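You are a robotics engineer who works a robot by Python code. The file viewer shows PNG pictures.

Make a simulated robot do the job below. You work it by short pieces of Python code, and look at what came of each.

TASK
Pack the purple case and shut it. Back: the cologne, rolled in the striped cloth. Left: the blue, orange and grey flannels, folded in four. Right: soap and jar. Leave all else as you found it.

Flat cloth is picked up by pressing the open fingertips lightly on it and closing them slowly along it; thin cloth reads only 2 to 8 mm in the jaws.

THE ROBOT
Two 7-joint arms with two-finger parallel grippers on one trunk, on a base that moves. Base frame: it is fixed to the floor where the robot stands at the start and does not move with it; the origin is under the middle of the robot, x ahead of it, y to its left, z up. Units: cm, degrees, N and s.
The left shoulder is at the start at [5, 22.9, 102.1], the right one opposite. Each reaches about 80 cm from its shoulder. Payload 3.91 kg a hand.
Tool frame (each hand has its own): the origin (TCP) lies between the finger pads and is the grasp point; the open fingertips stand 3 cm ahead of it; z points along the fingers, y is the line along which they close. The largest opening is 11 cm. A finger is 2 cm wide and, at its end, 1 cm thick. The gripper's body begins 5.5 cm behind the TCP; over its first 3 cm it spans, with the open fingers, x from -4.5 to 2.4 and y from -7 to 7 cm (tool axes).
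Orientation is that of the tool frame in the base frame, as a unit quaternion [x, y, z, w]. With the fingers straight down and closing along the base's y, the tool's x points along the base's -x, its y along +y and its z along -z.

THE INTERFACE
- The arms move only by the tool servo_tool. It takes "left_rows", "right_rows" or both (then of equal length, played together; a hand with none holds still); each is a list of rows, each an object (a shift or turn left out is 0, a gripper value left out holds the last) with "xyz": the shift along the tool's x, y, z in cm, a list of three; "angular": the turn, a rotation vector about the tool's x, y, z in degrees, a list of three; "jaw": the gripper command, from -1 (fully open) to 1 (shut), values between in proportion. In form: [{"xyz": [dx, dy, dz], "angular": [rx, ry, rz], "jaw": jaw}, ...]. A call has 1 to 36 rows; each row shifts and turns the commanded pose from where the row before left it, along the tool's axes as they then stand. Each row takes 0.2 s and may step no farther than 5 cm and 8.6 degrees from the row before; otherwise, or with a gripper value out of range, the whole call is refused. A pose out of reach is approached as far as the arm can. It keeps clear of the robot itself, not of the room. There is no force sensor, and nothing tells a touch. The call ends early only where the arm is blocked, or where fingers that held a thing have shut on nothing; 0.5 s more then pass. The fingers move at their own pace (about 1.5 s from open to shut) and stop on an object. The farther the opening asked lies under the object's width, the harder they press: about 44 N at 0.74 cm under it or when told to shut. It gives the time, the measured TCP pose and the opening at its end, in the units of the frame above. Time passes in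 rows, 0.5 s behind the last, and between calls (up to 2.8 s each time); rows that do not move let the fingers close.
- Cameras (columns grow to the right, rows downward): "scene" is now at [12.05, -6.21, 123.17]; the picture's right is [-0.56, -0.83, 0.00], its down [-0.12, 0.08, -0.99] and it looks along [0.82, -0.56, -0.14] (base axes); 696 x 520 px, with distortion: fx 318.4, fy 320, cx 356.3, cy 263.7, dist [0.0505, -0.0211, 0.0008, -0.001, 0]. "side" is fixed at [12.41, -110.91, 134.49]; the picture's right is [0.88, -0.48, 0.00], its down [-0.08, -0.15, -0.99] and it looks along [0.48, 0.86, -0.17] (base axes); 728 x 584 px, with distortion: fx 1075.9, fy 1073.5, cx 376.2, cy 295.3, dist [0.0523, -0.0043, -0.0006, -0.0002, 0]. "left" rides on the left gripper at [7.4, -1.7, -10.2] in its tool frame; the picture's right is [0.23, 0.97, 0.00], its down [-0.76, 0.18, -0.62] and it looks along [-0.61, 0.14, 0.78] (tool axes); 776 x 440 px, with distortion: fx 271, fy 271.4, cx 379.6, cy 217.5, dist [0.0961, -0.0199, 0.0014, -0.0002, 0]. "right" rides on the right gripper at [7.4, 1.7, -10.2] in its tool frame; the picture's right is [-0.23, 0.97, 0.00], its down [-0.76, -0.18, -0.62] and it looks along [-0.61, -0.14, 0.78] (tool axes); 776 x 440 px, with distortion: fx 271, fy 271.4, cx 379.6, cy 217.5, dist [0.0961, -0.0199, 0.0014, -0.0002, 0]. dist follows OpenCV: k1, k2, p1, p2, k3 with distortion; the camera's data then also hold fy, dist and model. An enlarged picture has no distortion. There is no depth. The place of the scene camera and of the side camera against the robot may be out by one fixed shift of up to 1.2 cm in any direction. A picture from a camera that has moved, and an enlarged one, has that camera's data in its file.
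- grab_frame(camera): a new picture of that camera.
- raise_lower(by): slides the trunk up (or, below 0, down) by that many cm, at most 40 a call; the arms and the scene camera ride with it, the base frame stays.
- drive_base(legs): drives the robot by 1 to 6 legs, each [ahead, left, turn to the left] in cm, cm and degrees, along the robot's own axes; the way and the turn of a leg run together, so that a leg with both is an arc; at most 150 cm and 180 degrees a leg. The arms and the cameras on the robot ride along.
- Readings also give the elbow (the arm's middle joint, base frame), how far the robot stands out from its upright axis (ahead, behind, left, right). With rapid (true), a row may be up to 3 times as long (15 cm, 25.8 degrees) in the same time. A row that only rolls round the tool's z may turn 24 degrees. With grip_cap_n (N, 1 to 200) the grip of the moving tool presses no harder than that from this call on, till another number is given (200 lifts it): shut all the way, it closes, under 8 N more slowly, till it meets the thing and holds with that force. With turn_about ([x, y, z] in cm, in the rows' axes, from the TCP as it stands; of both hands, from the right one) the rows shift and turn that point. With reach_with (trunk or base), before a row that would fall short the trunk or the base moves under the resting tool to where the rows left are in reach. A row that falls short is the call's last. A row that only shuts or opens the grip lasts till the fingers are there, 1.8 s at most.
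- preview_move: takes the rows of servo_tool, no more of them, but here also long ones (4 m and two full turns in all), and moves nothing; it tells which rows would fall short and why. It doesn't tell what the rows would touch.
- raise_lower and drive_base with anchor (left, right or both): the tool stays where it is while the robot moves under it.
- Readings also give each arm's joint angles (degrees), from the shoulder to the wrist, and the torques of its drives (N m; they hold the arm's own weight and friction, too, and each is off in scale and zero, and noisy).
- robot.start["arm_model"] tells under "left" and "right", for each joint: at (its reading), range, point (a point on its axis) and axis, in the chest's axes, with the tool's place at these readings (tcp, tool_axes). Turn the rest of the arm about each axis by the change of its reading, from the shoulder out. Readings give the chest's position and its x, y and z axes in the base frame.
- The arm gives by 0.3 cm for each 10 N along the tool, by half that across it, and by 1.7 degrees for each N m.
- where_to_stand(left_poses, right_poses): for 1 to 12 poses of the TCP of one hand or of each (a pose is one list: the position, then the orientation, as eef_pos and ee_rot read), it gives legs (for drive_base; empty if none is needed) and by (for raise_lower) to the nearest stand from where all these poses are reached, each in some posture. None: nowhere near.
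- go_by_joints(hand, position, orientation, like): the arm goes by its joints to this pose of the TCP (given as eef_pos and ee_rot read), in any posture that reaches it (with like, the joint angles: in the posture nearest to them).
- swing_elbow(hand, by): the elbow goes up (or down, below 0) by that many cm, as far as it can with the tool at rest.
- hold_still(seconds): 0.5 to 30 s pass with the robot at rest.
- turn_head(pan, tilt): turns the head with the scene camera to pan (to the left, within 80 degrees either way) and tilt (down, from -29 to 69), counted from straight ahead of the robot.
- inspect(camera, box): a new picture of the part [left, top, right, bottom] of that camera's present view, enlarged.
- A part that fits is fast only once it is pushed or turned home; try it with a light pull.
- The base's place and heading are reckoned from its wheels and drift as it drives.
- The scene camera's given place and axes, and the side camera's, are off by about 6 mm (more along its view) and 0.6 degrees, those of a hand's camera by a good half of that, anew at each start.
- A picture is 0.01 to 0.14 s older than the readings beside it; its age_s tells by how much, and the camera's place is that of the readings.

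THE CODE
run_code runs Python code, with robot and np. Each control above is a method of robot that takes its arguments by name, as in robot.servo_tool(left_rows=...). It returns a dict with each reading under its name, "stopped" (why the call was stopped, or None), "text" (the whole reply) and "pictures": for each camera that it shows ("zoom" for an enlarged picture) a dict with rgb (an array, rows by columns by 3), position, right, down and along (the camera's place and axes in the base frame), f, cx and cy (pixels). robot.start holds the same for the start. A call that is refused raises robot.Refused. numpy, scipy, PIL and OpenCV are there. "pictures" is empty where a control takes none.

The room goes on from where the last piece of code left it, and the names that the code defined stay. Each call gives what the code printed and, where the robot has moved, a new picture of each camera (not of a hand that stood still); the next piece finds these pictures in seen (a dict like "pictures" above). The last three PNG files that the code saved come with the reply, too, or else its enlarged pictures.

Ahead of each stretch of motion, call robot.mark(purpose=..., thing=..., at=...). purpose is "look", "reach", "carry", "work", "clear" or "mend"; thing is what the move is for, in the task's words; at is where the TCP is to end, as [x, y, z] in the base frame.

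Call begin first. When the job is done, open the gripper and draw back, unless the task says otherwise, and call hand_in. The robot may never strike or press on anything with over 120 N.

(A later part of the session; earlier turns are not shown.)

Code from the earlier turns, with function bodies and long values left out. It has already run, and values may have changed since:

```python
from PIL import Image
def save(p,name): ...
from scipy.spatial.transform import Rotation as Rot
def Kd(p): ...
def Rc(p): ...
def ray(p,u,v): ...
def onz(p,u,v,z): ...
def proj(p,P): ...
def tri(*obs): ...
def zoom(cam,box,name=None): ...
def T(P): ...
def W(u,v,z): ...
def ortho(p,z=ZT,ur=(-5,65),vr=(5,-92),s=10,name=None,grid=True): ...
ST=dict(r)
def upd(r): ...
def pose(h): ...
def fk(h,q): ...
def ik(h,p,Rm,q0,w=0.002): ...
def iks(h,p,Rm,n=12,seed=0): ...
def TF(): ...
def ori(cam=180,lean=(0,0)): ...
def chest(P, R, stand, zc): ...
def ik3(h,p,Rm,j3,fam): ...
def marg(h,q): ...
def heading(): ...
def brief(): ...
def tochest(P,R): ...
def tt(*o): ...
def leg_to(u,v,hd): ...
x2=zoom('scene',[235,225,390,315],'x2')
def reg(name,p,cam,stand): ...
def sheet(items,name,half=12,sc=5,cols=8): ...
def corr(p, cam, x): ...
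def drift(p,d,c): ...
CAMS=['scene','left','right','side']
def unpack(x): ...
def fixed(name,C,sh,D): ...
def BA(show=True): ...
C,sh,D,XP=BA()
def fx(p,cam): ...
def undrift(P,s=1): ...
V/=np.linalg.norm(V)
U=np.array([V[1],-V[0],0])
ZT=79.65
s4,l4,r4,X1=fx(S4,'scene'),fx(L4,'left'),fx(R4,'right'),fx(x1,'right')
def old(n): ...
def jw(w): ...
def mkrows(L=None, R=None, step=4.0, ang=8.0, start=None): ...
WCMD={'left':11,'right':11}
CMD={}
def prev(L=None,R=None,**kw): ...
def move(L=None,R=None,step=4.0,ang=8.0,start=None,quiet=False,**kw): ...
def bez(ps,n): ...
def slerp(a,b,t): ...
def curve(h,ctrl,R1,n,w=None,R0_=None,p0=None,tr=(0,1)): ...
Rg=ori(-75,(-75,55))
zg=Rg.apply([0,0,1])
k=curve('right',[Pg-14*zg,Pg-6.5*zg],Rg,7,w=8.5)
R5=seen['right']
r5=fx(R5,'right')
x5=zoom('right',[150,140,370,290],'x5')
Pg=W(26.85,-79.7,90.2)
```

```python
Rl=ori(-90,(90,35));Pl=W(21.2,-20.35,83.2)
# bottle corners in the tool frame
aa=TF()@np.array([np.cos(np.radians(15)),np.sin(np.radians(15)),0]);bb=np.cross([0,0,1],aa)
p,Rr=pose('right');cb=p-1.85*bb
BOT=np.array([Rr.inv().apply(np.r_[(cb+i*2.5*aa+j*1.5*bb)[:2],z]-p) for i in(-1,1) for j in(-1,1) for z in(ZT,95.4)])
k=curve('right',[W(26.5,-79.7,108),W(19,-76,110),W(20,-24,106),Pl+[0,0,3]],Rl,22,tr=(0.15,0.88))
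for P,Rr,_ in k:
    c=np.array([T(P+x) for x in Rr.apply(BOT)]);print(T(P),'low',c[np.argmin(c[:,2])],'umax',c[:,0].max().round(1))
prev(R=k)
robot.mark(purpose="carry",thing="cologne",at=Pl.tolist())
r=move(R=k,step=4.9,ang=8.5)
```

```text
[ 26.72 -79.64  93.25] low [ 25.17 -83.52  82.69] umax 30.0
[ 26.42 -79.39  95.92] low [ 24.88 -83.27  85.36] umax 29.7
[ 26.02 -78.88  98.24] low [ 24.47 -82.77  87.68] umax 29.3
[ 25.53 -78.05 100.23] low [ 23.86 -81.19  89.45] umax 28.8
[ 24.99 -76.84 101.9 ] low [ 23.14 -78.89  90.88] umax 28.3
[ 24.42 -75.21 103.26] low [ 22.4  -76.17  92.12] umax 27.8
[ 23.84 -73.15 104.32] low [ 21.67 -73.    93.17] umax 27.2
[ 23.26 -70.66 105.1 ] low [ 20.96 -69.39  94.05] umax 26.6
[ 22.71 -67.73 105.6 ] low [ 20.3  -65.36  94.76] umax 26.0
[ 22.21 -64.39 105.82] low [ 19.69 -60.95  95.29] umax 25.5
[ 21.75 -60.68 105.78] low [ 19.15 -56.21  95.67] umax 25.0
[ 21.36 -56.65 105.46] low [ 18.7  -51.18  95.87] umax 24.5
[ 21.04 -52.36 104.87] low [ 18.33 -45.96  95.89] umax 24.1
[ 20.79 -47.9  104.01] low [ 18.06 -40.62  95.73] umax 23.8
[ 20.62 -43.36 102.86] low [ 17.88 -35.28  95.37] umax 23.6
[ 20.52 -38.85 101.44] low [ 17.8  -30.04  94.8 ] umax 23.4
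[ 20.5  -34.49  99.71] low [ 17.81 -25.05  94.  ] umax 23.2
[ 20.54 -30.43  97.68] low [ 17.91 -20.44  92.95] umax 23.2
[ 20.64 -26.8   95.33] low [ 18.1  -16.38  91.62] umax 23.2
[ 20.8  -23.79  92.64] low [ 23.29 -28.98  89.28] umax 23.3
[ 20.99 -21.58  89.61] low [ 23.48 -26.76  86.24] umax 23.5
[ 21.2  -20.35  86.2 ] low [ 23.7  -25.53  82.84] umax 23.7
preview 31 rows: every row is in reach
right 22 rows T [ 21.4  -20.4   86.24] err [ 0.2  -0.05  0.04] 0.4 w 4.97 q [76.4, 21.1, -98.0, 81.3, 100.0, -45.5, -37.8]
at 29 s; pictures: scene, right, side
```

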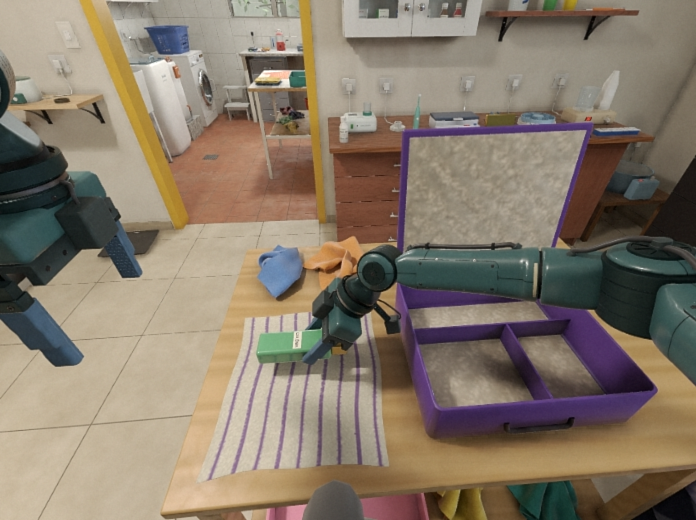

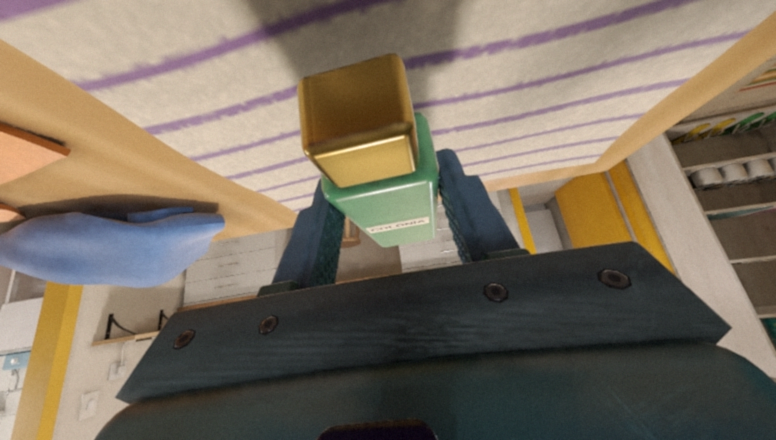

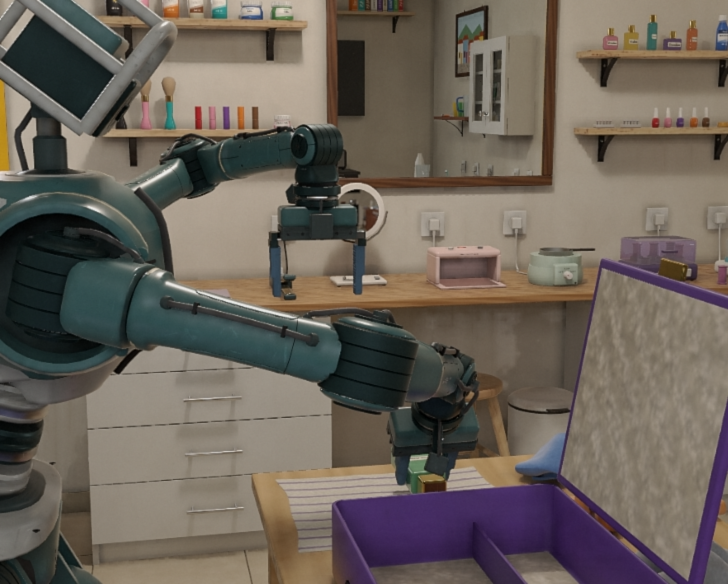

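```python
R6=seen['right'];r6=fx(R6,'right');print(T(r6['position']))
print('cFL',tt((r6,597,163),(s4,199,482),(l4,323,85)),'or1',tt((r6,69,149),(fx(x2,'scene'),398,380)))
for k_ in('cFL','cBL','or1'): print(k_,T(undrift(XP[k_])),proj(r6,undrift(XP[k_])))
sheet([('a',R6,(597,163)),('b',R6,(69,149))],'s1',cols=2)
w1=zoom('scene',[235,265,415,400],'w1');W1=fx(w1,'scene')
p,Rr=pose('right');print(proj(W1,[p+x for x in Rr.apply(BOT)]))
print(ST['right_joint torques'])
```

```text
[ 19.86 -32.32  90.29]
cFL (array([ 2.93, -3.78, 79.77]), array([0.29, 0.16, 0.27])) or1 (array([ 38.52, -21.2 ,  79.76]), array([0.05, 0.05]))
cFL [ 3.07 -3.79 79.76] [[591.32 163.51]]
cBL [33.36 -4.23 79.77] [[301.22 216.25]]
or1 [ 38.   -21.31  80.29] [[ 71.6 155.1]]
[[ 87.99 385.95]
 [430.71 363.28]
 [ 74.82 346.49]
 [429.24 323.69]
 [104.73 297.43]
 [425.54 277.47]
 [ 92.97 257.76]
 [424.01 237.77]]
[16.36, -0.07, 7.6, 1.84, 0.33, 0.62, 0.01]
at 29 s; pictures: s1.png, w1.png
```

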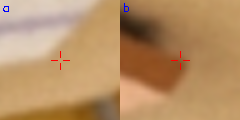

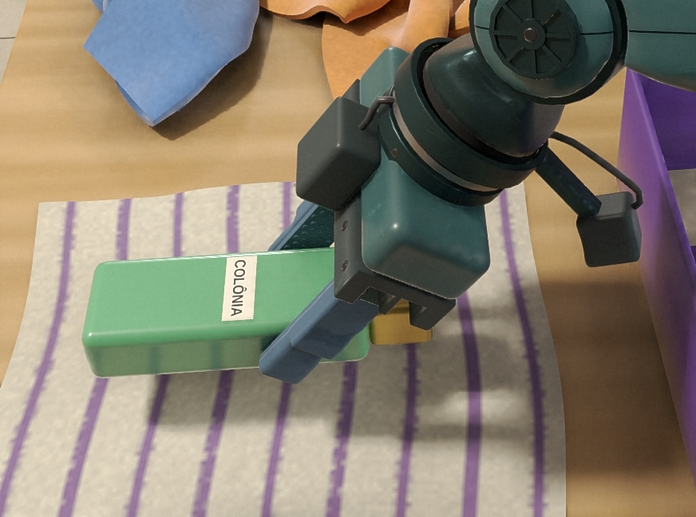

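```python
robot.mark(purpose="carry",thing="cologne",at=Pl.tolist())
r=move(R=[(W(21.2,-20.35,84.0),Rl,None,2),(W(21.2,-20.35,83.1),Rl,None,2)]);print(ST['right_joint torques'])
robot.mark(purpose="reach",thing="striped cloth",at=W(32.5,-26,85).tolist())
def tip2tcp(u,v,z,Rr): return W(u,v,z)-Rr.apply([0,0,3.0])
RpL=ori(90);RpR=ori(-90)
kr=[(None,None,7.5,2)]+[(P,Rr,7.5 if i<5 else 4.5) for i,(P,Rr,_) in enumerate(curve('right',[W(21.2,-23,92),W(30,-26,94),W(32.4,-26.2,85.2)],RpR,11))]
kl=curve('left',[W(20,-3,106),W(32.4,-9,98),W(32.4,-9,85.2)],RpL,12)
kl=[(P,Rr,11-6.5*min(1,(i+1)/8)) for i,(P,Rr,_) in enumerate(kl)]
prev(L=kl,R=kr)
r=move(L=kl,R=kr,step=4.9)
print(ST['left_joint torques'],ST['right_joint torques'])
```

```text
right 4 rows T [ 21.22 -20.32  83.19] err [0.02 0.03 0.09] 0.3 w 4.97 q [73.0, 19.8, -98.8, 78.0, 100.4, -43.2, -41.1]
[14.65, -0.77, 6.41, 1.46, 0.16, 0.52, -0.05]
preview 13 rows: every row is in reach
left 13 rows T [32.4  -9.08 85.16] err [ 0.   -0.08 -0.04] 0.4 w 4.55 q [82.1, 14.9, -103.4, 48.3, 94.5, -73.6, -56.9]
right 13 rows T [ 32.38 -26.17  85.18] err [-0.02  0.03 -0.02] 0.5 w 4.52 q [80.4, -7.1, -105.5, 27.3, 98.4, -75.4, -55.1]
[16.59, 0.76, 3.84, -0.58, -0.09, 0.06, 0.07] [16.63, -0.61, 2.84, -0.92, -0.04, -0.16, -0.07]
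at 33 s; pictures: scene, right, left, side
```

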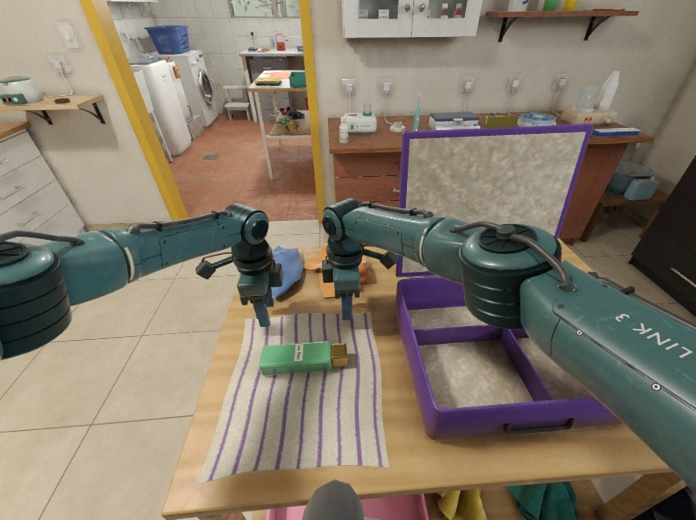

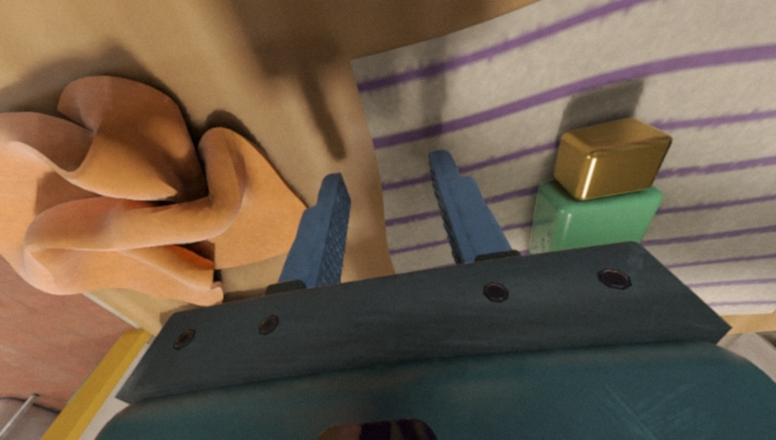

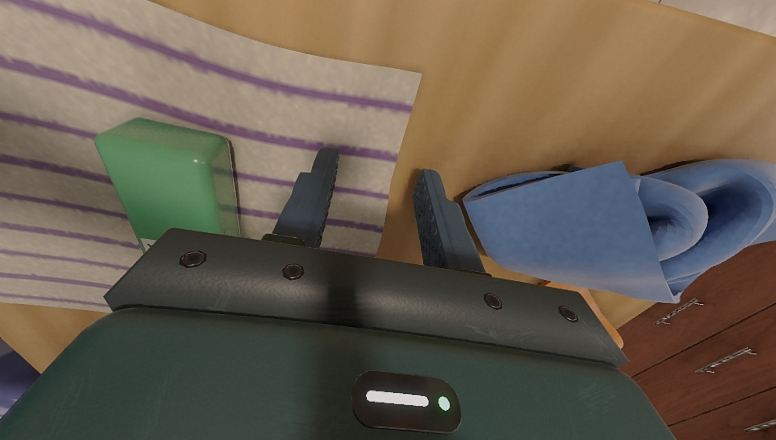

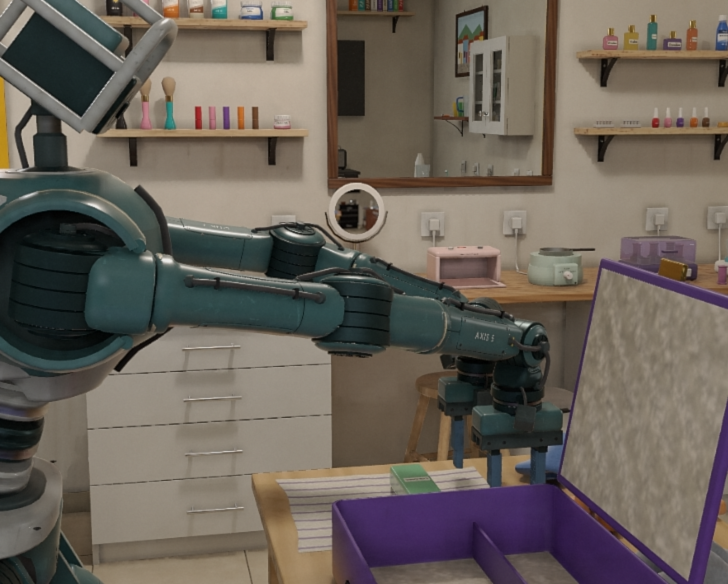

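```python
def cams():
    return {c:fx(seen[c],c) for c in seen if c in CAMS}
def grab(c): return fx(robot.grab_frame(camera=c)['pictures'][c],c)
def zf(c,box,name=None): return fx(zoom(c,box,name),c)
K=cams()
print([T(onz(K['right'],u,v,ZT+.1)) for u,v in [(352,60),(374,145),(384,195),(388,250)]])
print([T(onz(K['left'],u,v,ZT+.1)) for u,v in [(421,73),(397,157),(388,199),(377,252)]])
print('cBL',tt((K['left'],421,73),(l4,521,140),(fx(x2,'scene'),46,474)),'cBR',tt((K['right'],352,60),(fx(x2,'scene'),608,447),(l4,449,259)))
print('bottle',[T(onz(K['scene'],u,v,82.8)) for u,v in [(263,346),(259,366),(330,341),(331,362),(346,343)]])
t0={h:np.array(ST[h+'_joint torques']) for h in('left','right')}
robot.mark(purpose="reach",thing="striped cloth",at=W(32.2,-26.2,82.6).tolist())
r=move(L=[(W(32.2,-9,83.3),RpL,4.2,2),(W(32.2,-9,82.6),RpL,None,2)],R=[(W(32.0,-26.2,83.3),RpR,4.2,2),(W(32.0,-26.2,82.6),RpR,None,2)])
for h in t0: print(h,np.array(ST[h+'_joint torques'])-t0[h])
```

```text
[array([ 32.82, -31.51,  79.75]), array([ 32.81, -27.06,  79.75]), array([ 33.  , -23.43,  79.75]), array([ 33.84, -18.18,  79.75])]
[array([33.46, -4.23, 79.75]), array([33.5 , -9.  , 79.75]), array([ 33.74, -12.25,  79.75]), array([ 34.16, -17.62,  79.75])]
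cBL (array([33.41, -4.23, 79.77]), array([0.05, 0.06, 0.04])) cBR (array([ 32.95, -31.51,  79.87]), array([0.14, 0.07, 0.17]))
bottle [array([ 23.41, -10.03,  82.8 ]), array([ 19.12, -10.01,  82.8 ]), array([ 23.5 , -22.63,  82.8 ]), array([ 18.85, -22.77,  82.8 ]), array([ 22.79, -25.67,  82.8 ])]
left 4 rows T [32.21 -8.94 83.13] err [0.01 0.06 0.53] 0.7 w 4.24 q [79.6, 14.6, -103.0, 47.1, 93.3, -71.2, -57.5]
right 4 rows T [ 31.96 -26.21  82.9 ] err [-0.04 -0.01  0.3 ] 0.2 w 4.24 q [77.8, -7.3, -105.3, 26.4, 97.0, -72.9, -55.3]
left [-4.46 -1.87 -1.32 -0.22  0.17 -0.04  0.01]
right [-2.25 -0.25 -0.35  0.29 -0.16  0.41 -0.03]
at 34 s; pictures: scene, right, left, side
```

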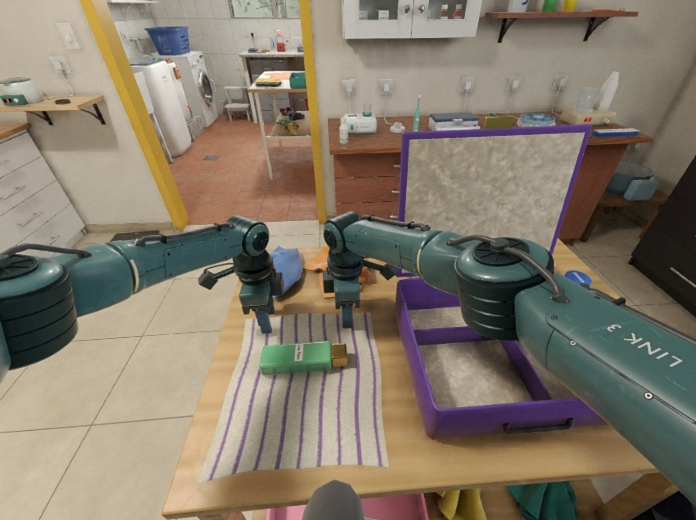

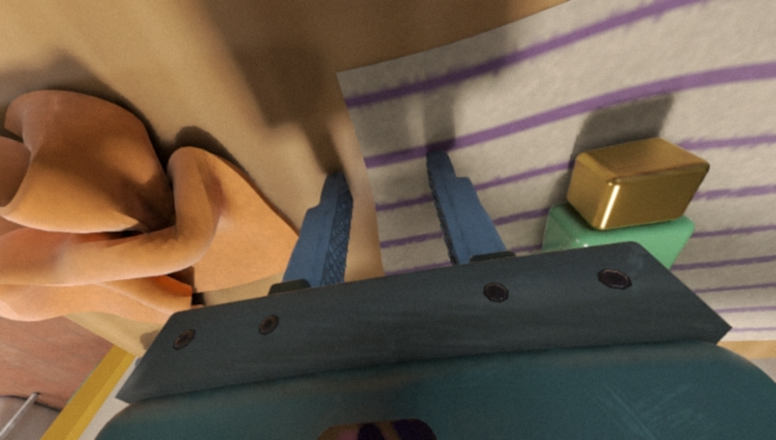

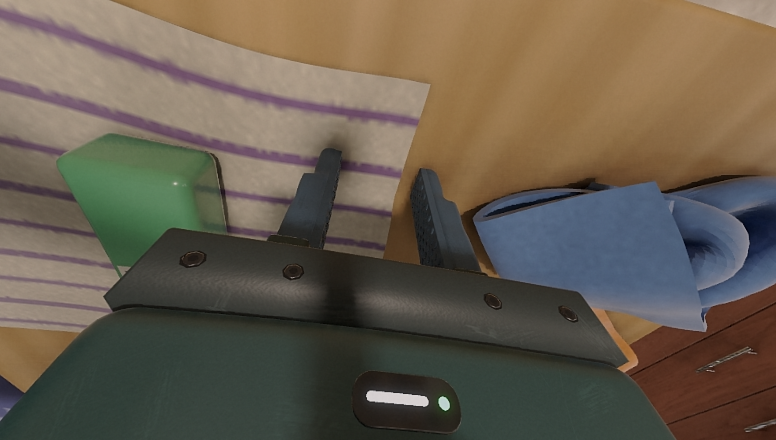

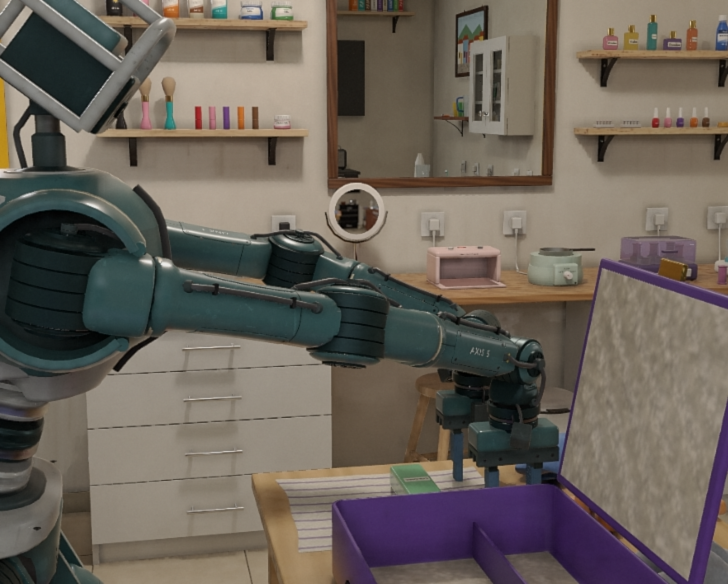

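```python
def rel(h,du=0,dv=0,dz=0): return pose(h)[0]+du*U+dv*V+np.array([0,0,dz])
robot.mark(purpose="work",thing="striped cloth",at=rel('right',-1.6).tolist())
r=move(L=[(rel('left',-1.6),None,0,8),(None,None,0,2)],R=[(rel('right',-1.6),None,0,8),(None,None,0,2)],grip_cap_n=30)
for h in t0: print(h,np.array(ST[h+'_joint torques'])-t0[h])
a=zf('left',[290,90,470,270],'a');b=zf('right',[290,90,470,270],'b')
```

```text
left 10 rows T [30.73 -9.12 83.13] err [ 0.12 -0.18  0.  ] 0.4 w 0.68 q [81.6, 17.8, -106.4, 55.0, 94.3, -68.9, -53.1]
right 10 rows T [ 30.4  -26.16  82.89] err [ 0.04  0.05 -0.01] 0.8 w 0.18 q [80.4, -1.6, -108.7, 40.3, 97.8, -69.9, -47.3]
left [-4.92 -0.61 -1.77  0.13  0.15 -0.43  0.01]
right [-2.91  0.56 -0.12  0.17  0.01 -0.23  0.02]
at 37 s; pictures: scene, right, left, side, a.png, b.png
```

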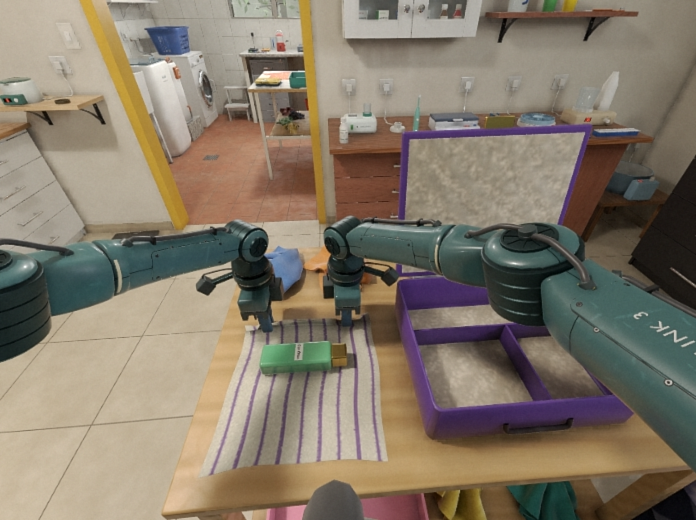

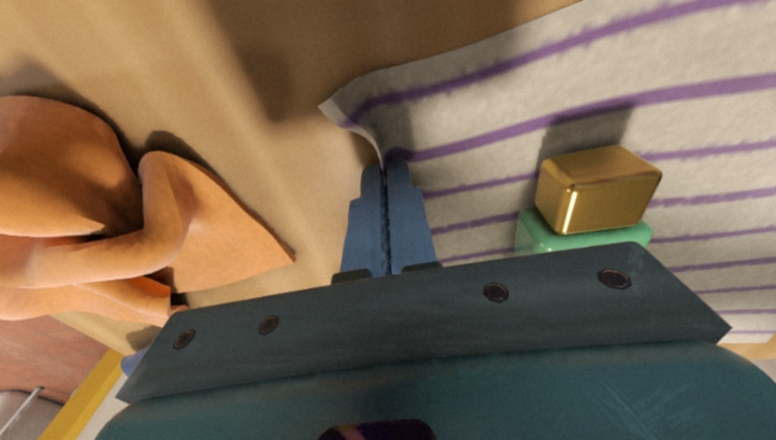

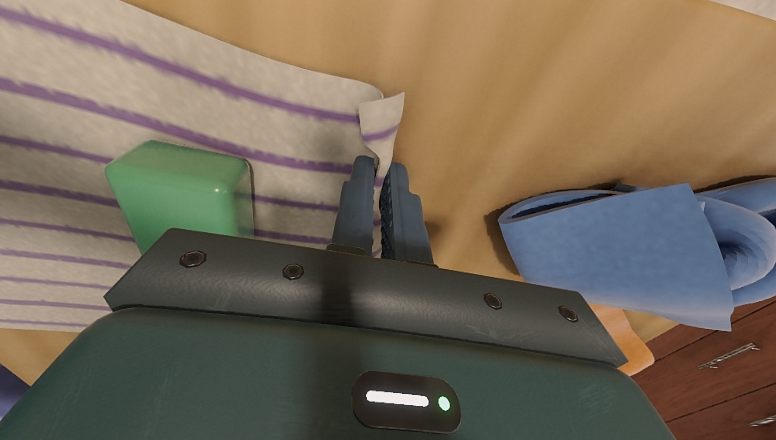

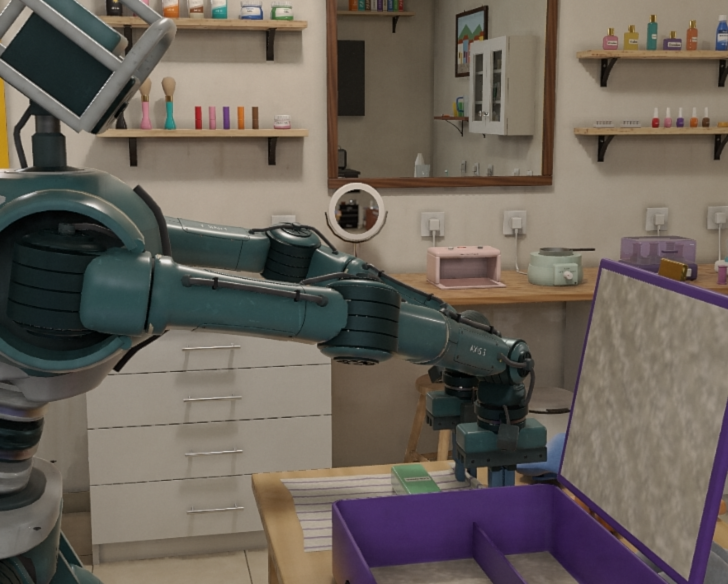

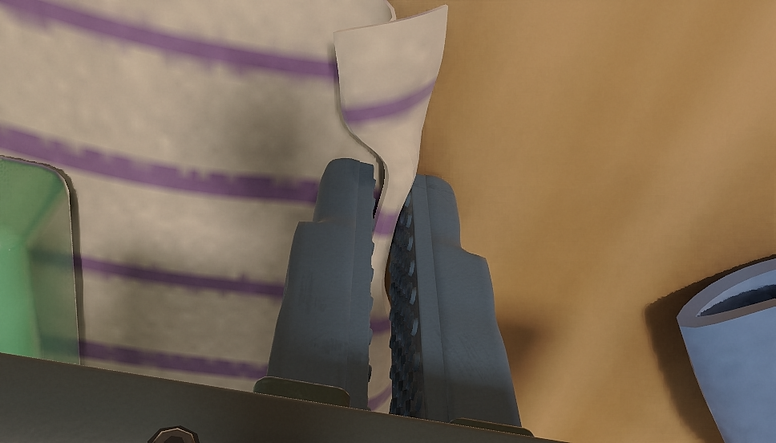

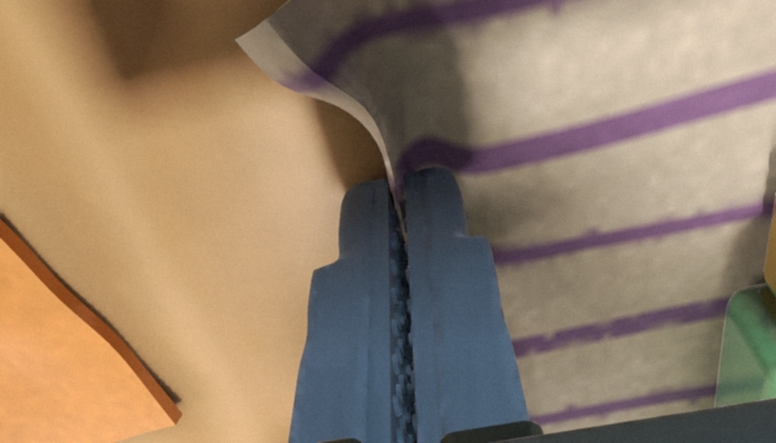

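```python
K2=cams()
A=ortho(K['scene'],z=ZT,ur=(0,38),vr=(0,-36),s=13);B=ortho(K2['scene'],z=ZT,ur=(0,38),vr=(0,-36),s=13)
Image.fromarray(np.hstack([A,B])).save('o1.png')
for h in('left','right'):
    P=CMD[h][0].copy();P[2]=82.6;CMD[h]=(P,RpL if h=='left' else RpR)
w2=zf('scene',[225,300,400,430],'w2')
```

```text
at 37 s; pictures: o1.png, w2.png
```

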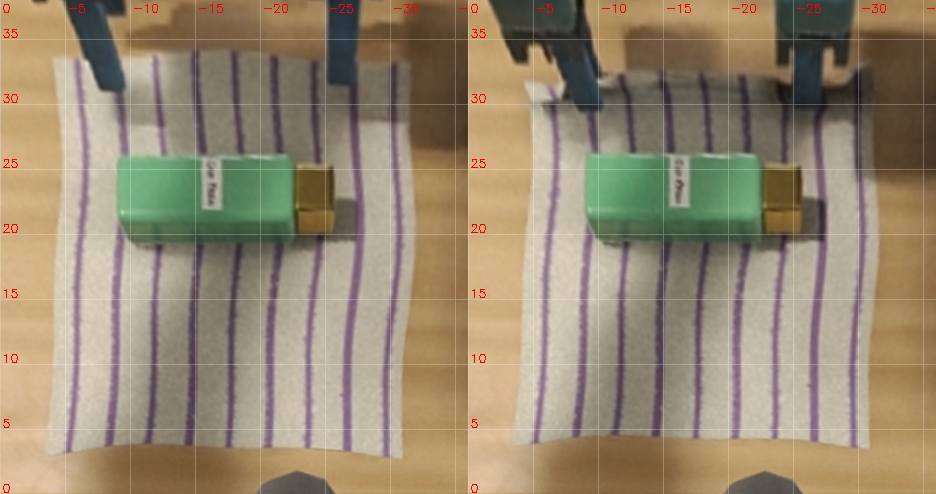

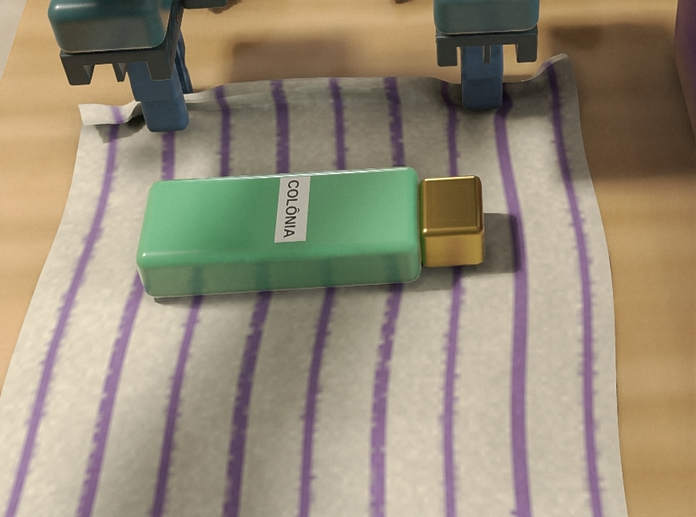

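```python
_mk=mkrows
def cur_pose(h):
    p,Rr=pose(h)
    if h in CMD and np.linalg.norm(CMD[h][0]-p)<1.2 and (CMD[h][1].inv()*Rr).magnitude()<0.06: return CMD[h]
    return p,Rr
def mkrows(L=None,R=None,step=4.0,ang=8.0,start=None):
    return _mk(L,R,step,ang,start or {h:cur_pose(h) for h in('left','right')})
def KF(u,v,z,cam,lean=(0,0),w=None,n=1):
    Rr=ori(cam,lean);return (tip2tcp(u,v,z,Rr),Rr,w,n)
path=[(30.1,82.0,5),(28.9,84.0,12),(27.0,85.5,20),(24.8,86.2,28),(22.7,85.9,36),(21.2,85.0,43),(20.5,84.2,48)]
kl=[KF(u+.1,-9.1,z,90,(0,l),n=2) for u,z,l in path];kr=[KF(u,-26.2,z,-90,(0,l),n=2) for u,z,l in path]
prev(L=kl,R=kr)
robot.mark(purpose="work",thing="striped cloth",at=kr[-1][0].tolist())
r=move(L=kl,R=kr)
w2=zf('scene',[225,290,400,420],'w2')
```

```text
preview 14 rows: every row is in reach
left 14 rows T [18.37 -9.17 86.34] err [ 0.   -0.07  0.13] 0.7 w 0.21 q [81.7, 40.3, -119.2, 121.4, 12.8, -72.2, 18.7]
right 14 rows T [ 18.23 -26.17  86.11] err [-0.04  0.03 -0.1 ] 0.3 w 0.18 q [92.1, 8.3, -128.4, 109.8, 29.7, -76.4, 37.0]
at 40 s; pictures: scene, right, left, side, w2.png
```

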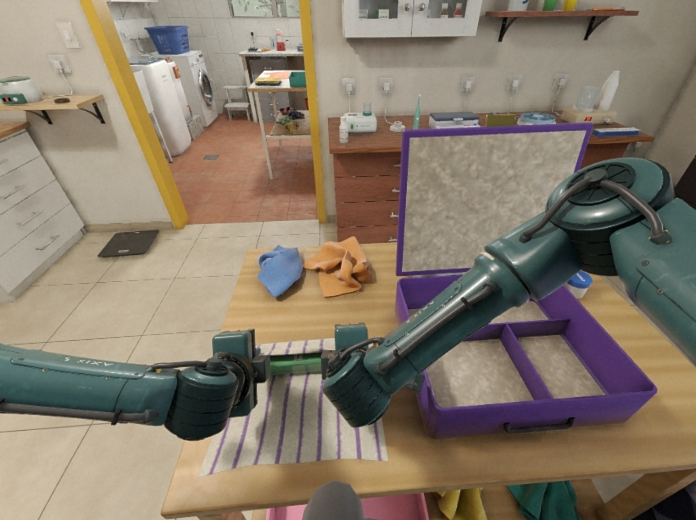

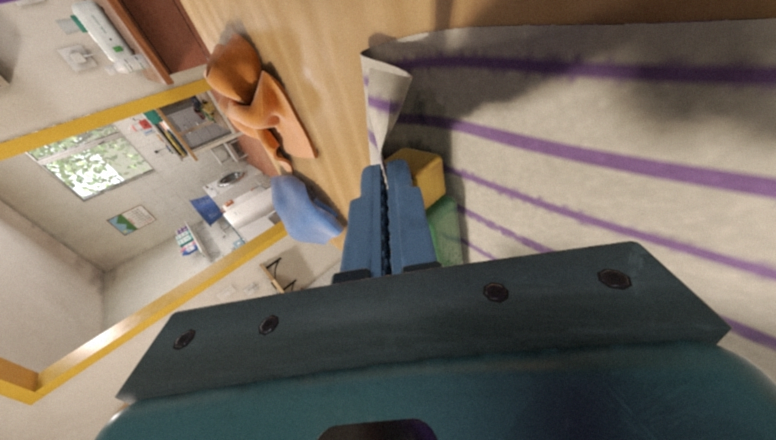

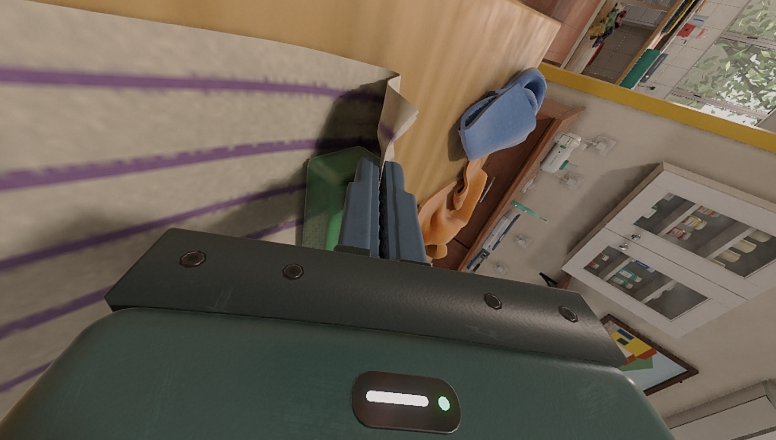

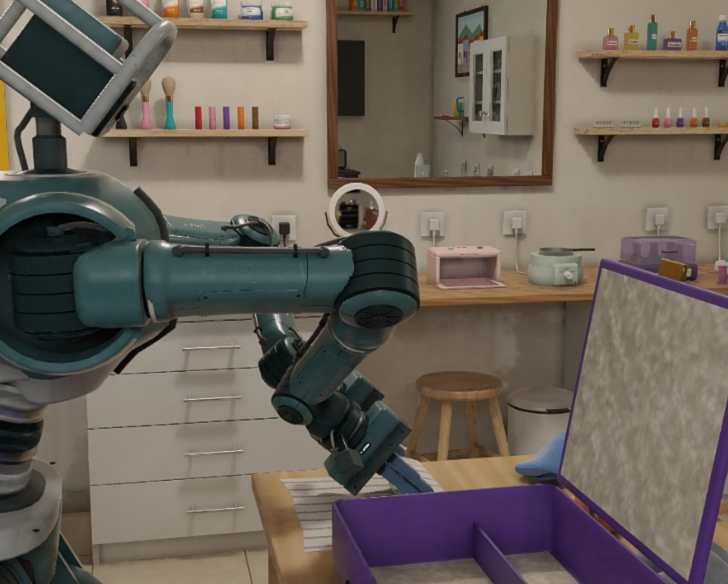

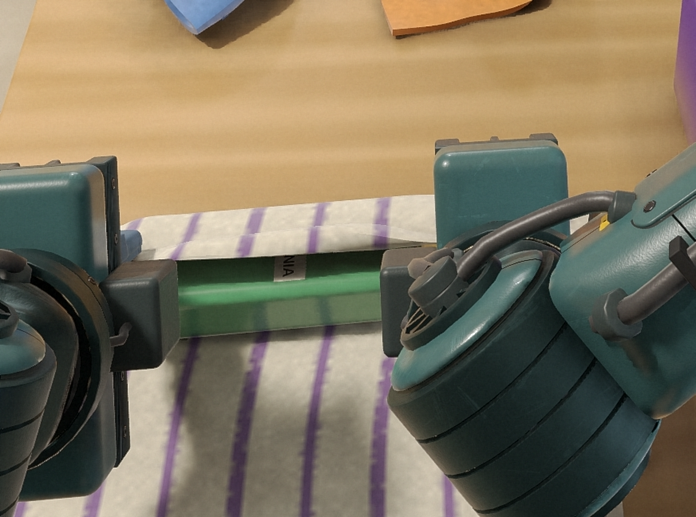

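```python
a=zf('left',[280,50,480,250],'a');b=zf('right',[290,20,490,220],'b')
K=cams()
print([T(onz(K['scene'],u,v,ZT+.2)) for u,v in [(203,475),(300,462),(388,461)]])
for z in (83,84,85): print(z,T(onz(w2,300,255,z)),T(onz(w2,320,203,z)))
print('bottle near bottom',T(onz(w2,300,328,ZT+.2)))
```

```text
[array([ 3.8 , -4.26, 79.85]), array([  4.24, -17.91,  79.85]), array([  3.34, -30.85,  79.85])]
83 [ 20.77 -17.28  83.  ] [ 23.68 -18.05  83.  ]
84 [ 20.03 -17.43  84.  ] [ 22.88 -18.19  84.  ]
85 [ 19.28 -17.58  85.  ] [ 22.07 -18.33  85.  ]
bottle near bottom [ 19.03 -17.03  79.85]
at 40 s; pictures: a.png, b.png
```

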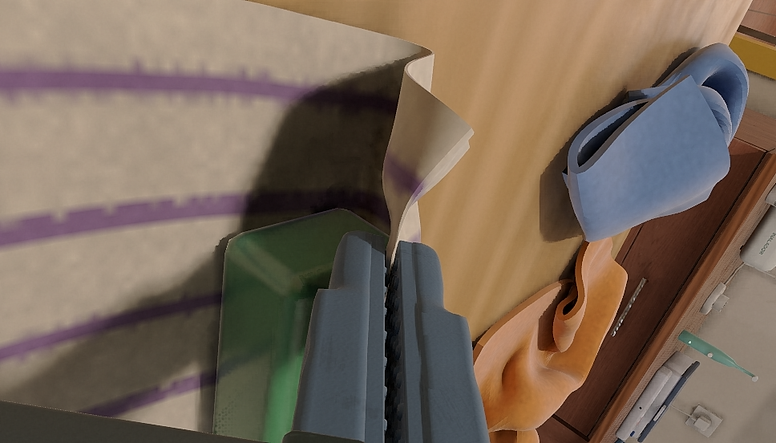

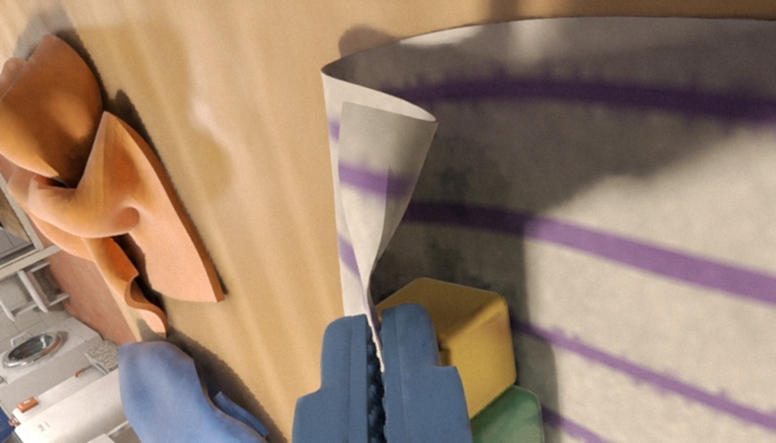

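```python
robot.mark(purpose="work",thing="striped cloth",at=KF(19.2,-26.2,84,-90,(0,50))[0].tolist())
kl=[KF(19.1,-9.1,83.9,90,(0,50),n=3),(None,None,2.0,3)];kr=[KF(19.1,-26.2,83.9,-90,(0,50),n=3),(None,None,2.0,3)]
r=move(L=kl,R=kr)
robot.mark(purpose="reach",thing="striped cloth",at=W(5,-26.2,85).tolist())
path=[(16.5,85.0,48,2.0),(13.5,86.3,38,3),(10,86.5,24,4),(7,85.3,10,4.2),(5.3,82.5,0,4.2)]
kl=[KF(u,-9.1,z,90,(0,l),w,2) for u,z,l,w in path];kr=[KF(u-.2,-26.2,z,-90,(0,l),w,2) for u,z,l,w in path]
prev(L=kl,R=kr)
r=move(L=kl,R=kr)
w2=zf('scene',[225,290,400,420],'w2')
```

```text
left 6 rows T [17.16 -9.22 86.85] err [ 0.36 -0.12  1.02] 2.3 w 1.82 q [79.8, 40.7, -119.9, 124.0, 6.6, -76.1, 21.2]
right 6 rows T [ 16.72 -26.24  85.76] err [-0.08 -0.04 -0.07] 0.5 w 2.0 q [90.9, 6.7, -130.1, 111.5, 26.8, -80.3, 40.8]
preview 10 rows: every row is in reach
left 10 rows T [ 5.22 -9.1  85.39] err [-0.08  0.   -0.11] 0.5 w 4.03 q [87.0, 43.3, -114.0, 125.1, 72.3, -69.8, -5.0]
right 10 rows T [  5.03 -26.21  85.34] err [-0.07 -0.01 -0.16] 0.5 w 4.26 q [89.5, 16.3, -114.6, 113.7, 78.7, -67.5, 10.2]
at 44 s; pictures: scene, right, left, side, w2.png
```

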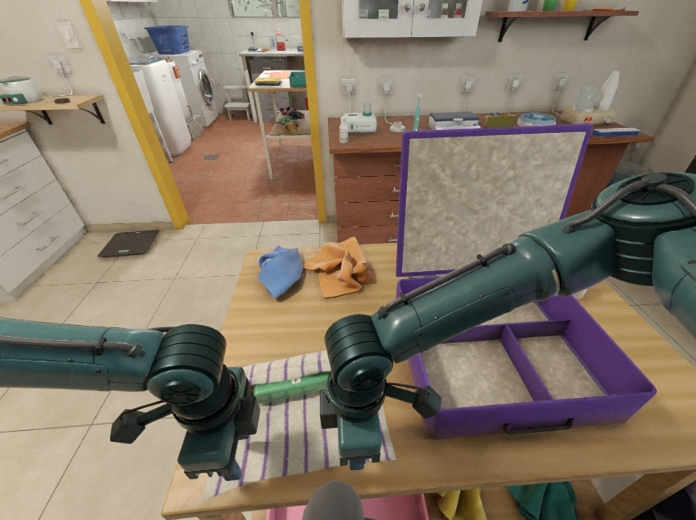

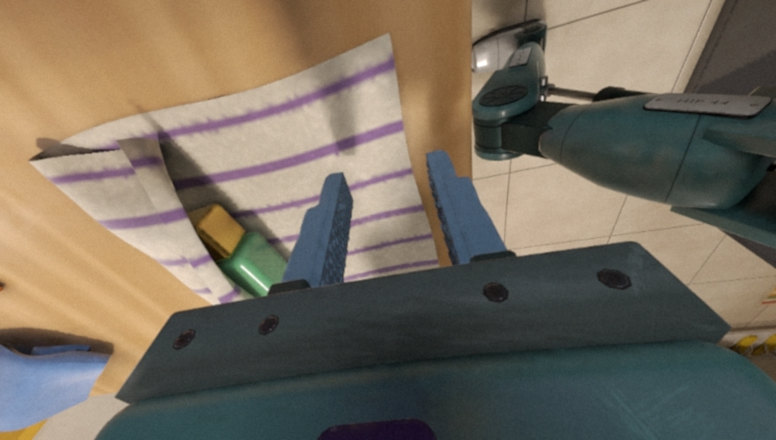

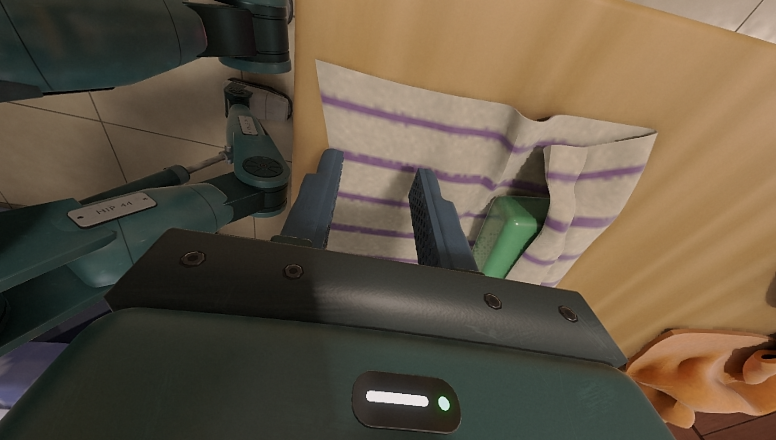

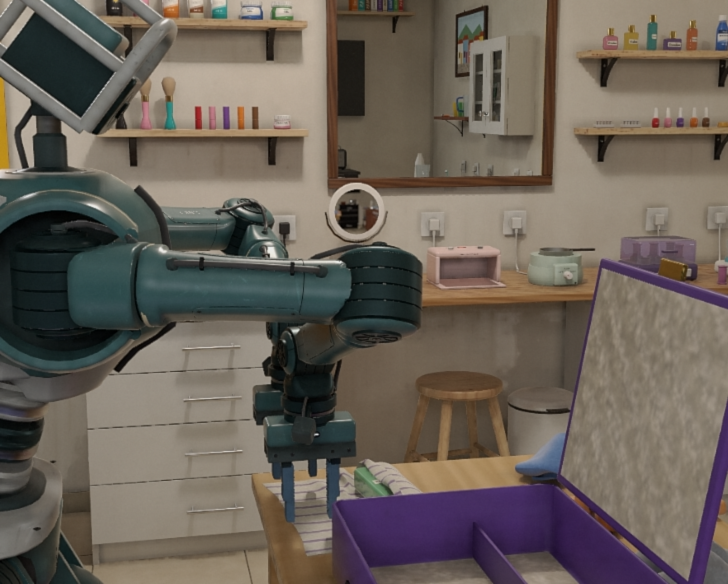

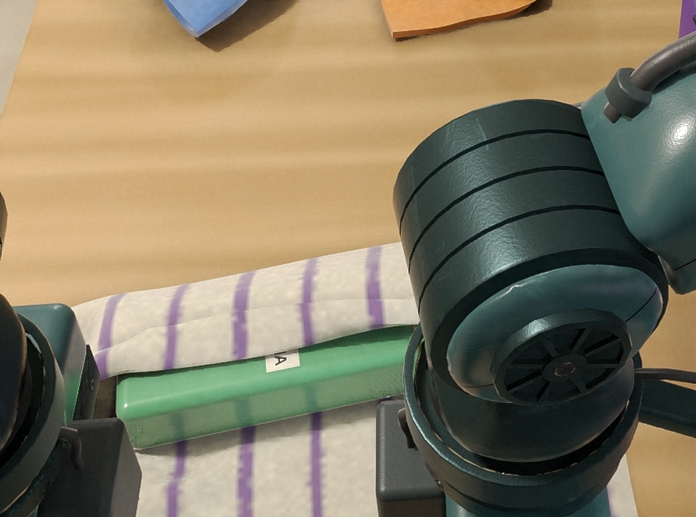

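```python
K=cams()
a=zf('left',[450,90,680,290],'a');b=zf('right',[20,110,300,320],'b')
print('near edge L',[T(onz(K['left'],u,v,ZT+.2)) for u,v in [(316,59),(321,100),(329,145),(330,225),(328,250)]])
print('near edge R',[T(onz(K['right'],u,v,ZT+.2)) for u,v in [(390,33),(402,125),(412,170),(423,208),(438,262)]])
print('near edge S',[T(onz(K['scene'],u,v,ZT+.2)) for u,v in [(203,497),(250,481),(300,472),(337,467),(396,459)]])
print('bottle near bottom',T(onz(w2,135,452,ZT+.2)),T(onz(w2,400,397,ZT+.2)))
print('fold ends',T(onz(K['left'],657,131,ZT+.4)),T(onz(K['right'],30,161,ZT+.4)))
ortho(K['scene'],z=ZT,ur=(-2,30),vr=(0,-36),s=20,name='o1');
```

```text
near edge L [array([ 0.95, -4.99, 79.85]), array([ 1.36, -6.86, 79.85]), array([ 2.07, -9.37, 79.85]), array([  2.9 , -15.88,  79.85]), array([  3.07, -18.67,  79.85])]
near edge R [array([  3.51, -32.11,  79.85]), array([  3.69, -27.82,  79.85]), array([  3.57, -24.82,  79.85]), array([  3.27, -21.62,  79.85]), array([  2.8 , -15.68,  79.85])]
near edge S [array([ 1.2 , -4.98, 79.85]), array([  2.53, -11.  ,  79.85]), array([  3.03, -17.97,  79.85]), array([  3.22, -23.32,  79.85]), array([  3.59, -32.1 ,  79.85])]
bottle near bottom [ 13.65 -10.29  79.85] [ 15.33 -21.65  79.85]
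fold ends [20.09 -4.37 80.05] [ 25.32 -30.29  80.05]
at 44 s; pictures: a.png, b.png, o1.png
```

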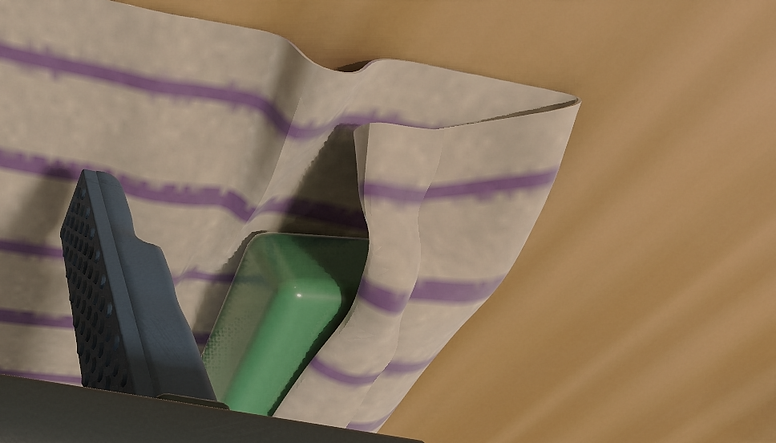

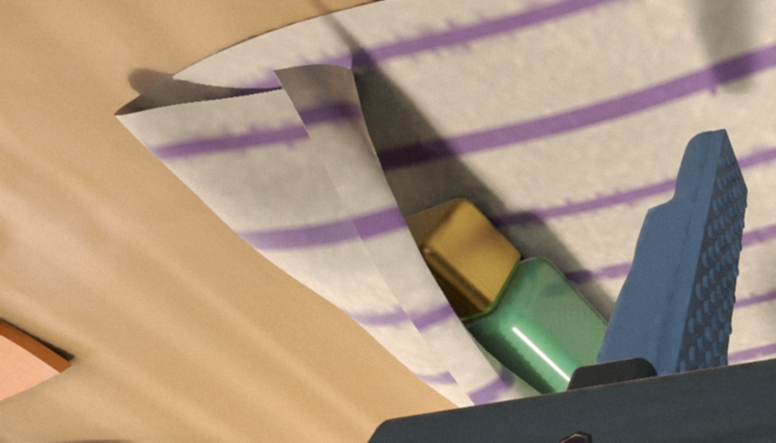

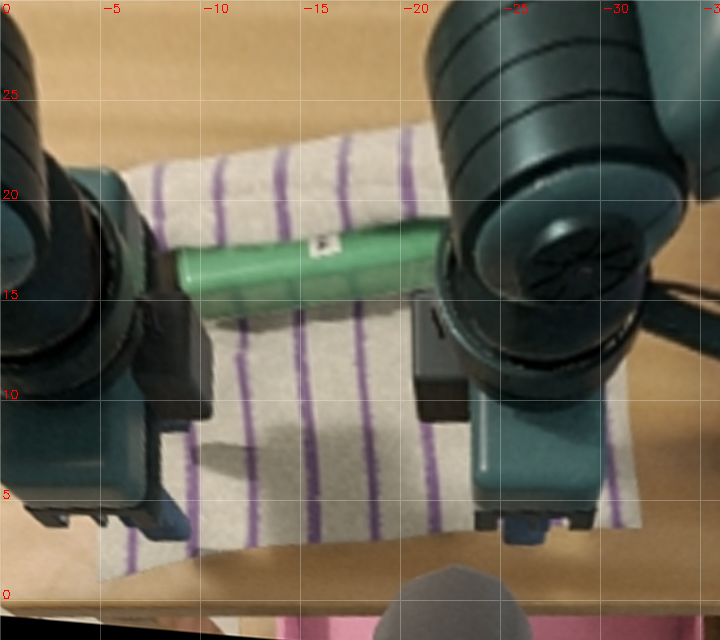

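```python
yw=6;d=np.array([np.cos(np.radians(yw)),np.sin(np.radians(yw))])
eL=np.array([2.0,-9.1]);eR=np.array([3.68,-27.2])
def KS(e,s,z,cam,lean=(0,0),w=None,n=1): return KF(*(e+s*d),z,cam,lean,w,n)
robot.mark(purpose="reach",thing="striped cloth",at=KS(eR,0.6,79.7,-84)[0].tolist())
# opening 3: inner pad 2.1 cm inside the edge
kl=[KS(eL,0.6,80.7,96,w=3.0,n=3),KS(eL,0.6,79.7,96,n=2),KS(eL,1.7,79.7,96,w=0,n=7),(None,None,0,3)]
kr=[KS(eR,0.6,80.7,-84,w=3.0,n=3),KS(eR,0.6,79.6,-84,n=2),KS(eR,1.7,79.6,-84,w=0,n=7),(None,None,0,3)]
r=move(L=kl,R=kr,grip_cap_n=30)
a=zf('left',[290,50,490,250],'a');b=zf('right',[290,50,490,250],'b')
```

```text
left 15 rows T [ 3.59 -9.21 83.14] err [-0.1  -0.29  0.44] 0.5 w 0.18 q [82.8, 42.9, -115.2, 125.7, 66.9, -69.0, 3.6]
right 15 rows T [  5.24 -26.86  82.9 ] err [-0.13  0.16  0.3 ] 0.5 w 0.18 q [87.7, 16.3, -117.8, 111.7, 76.3, -64.3, 3.7]
at 48 s; pictures: scene, right, left, side, a.png, b.png
```

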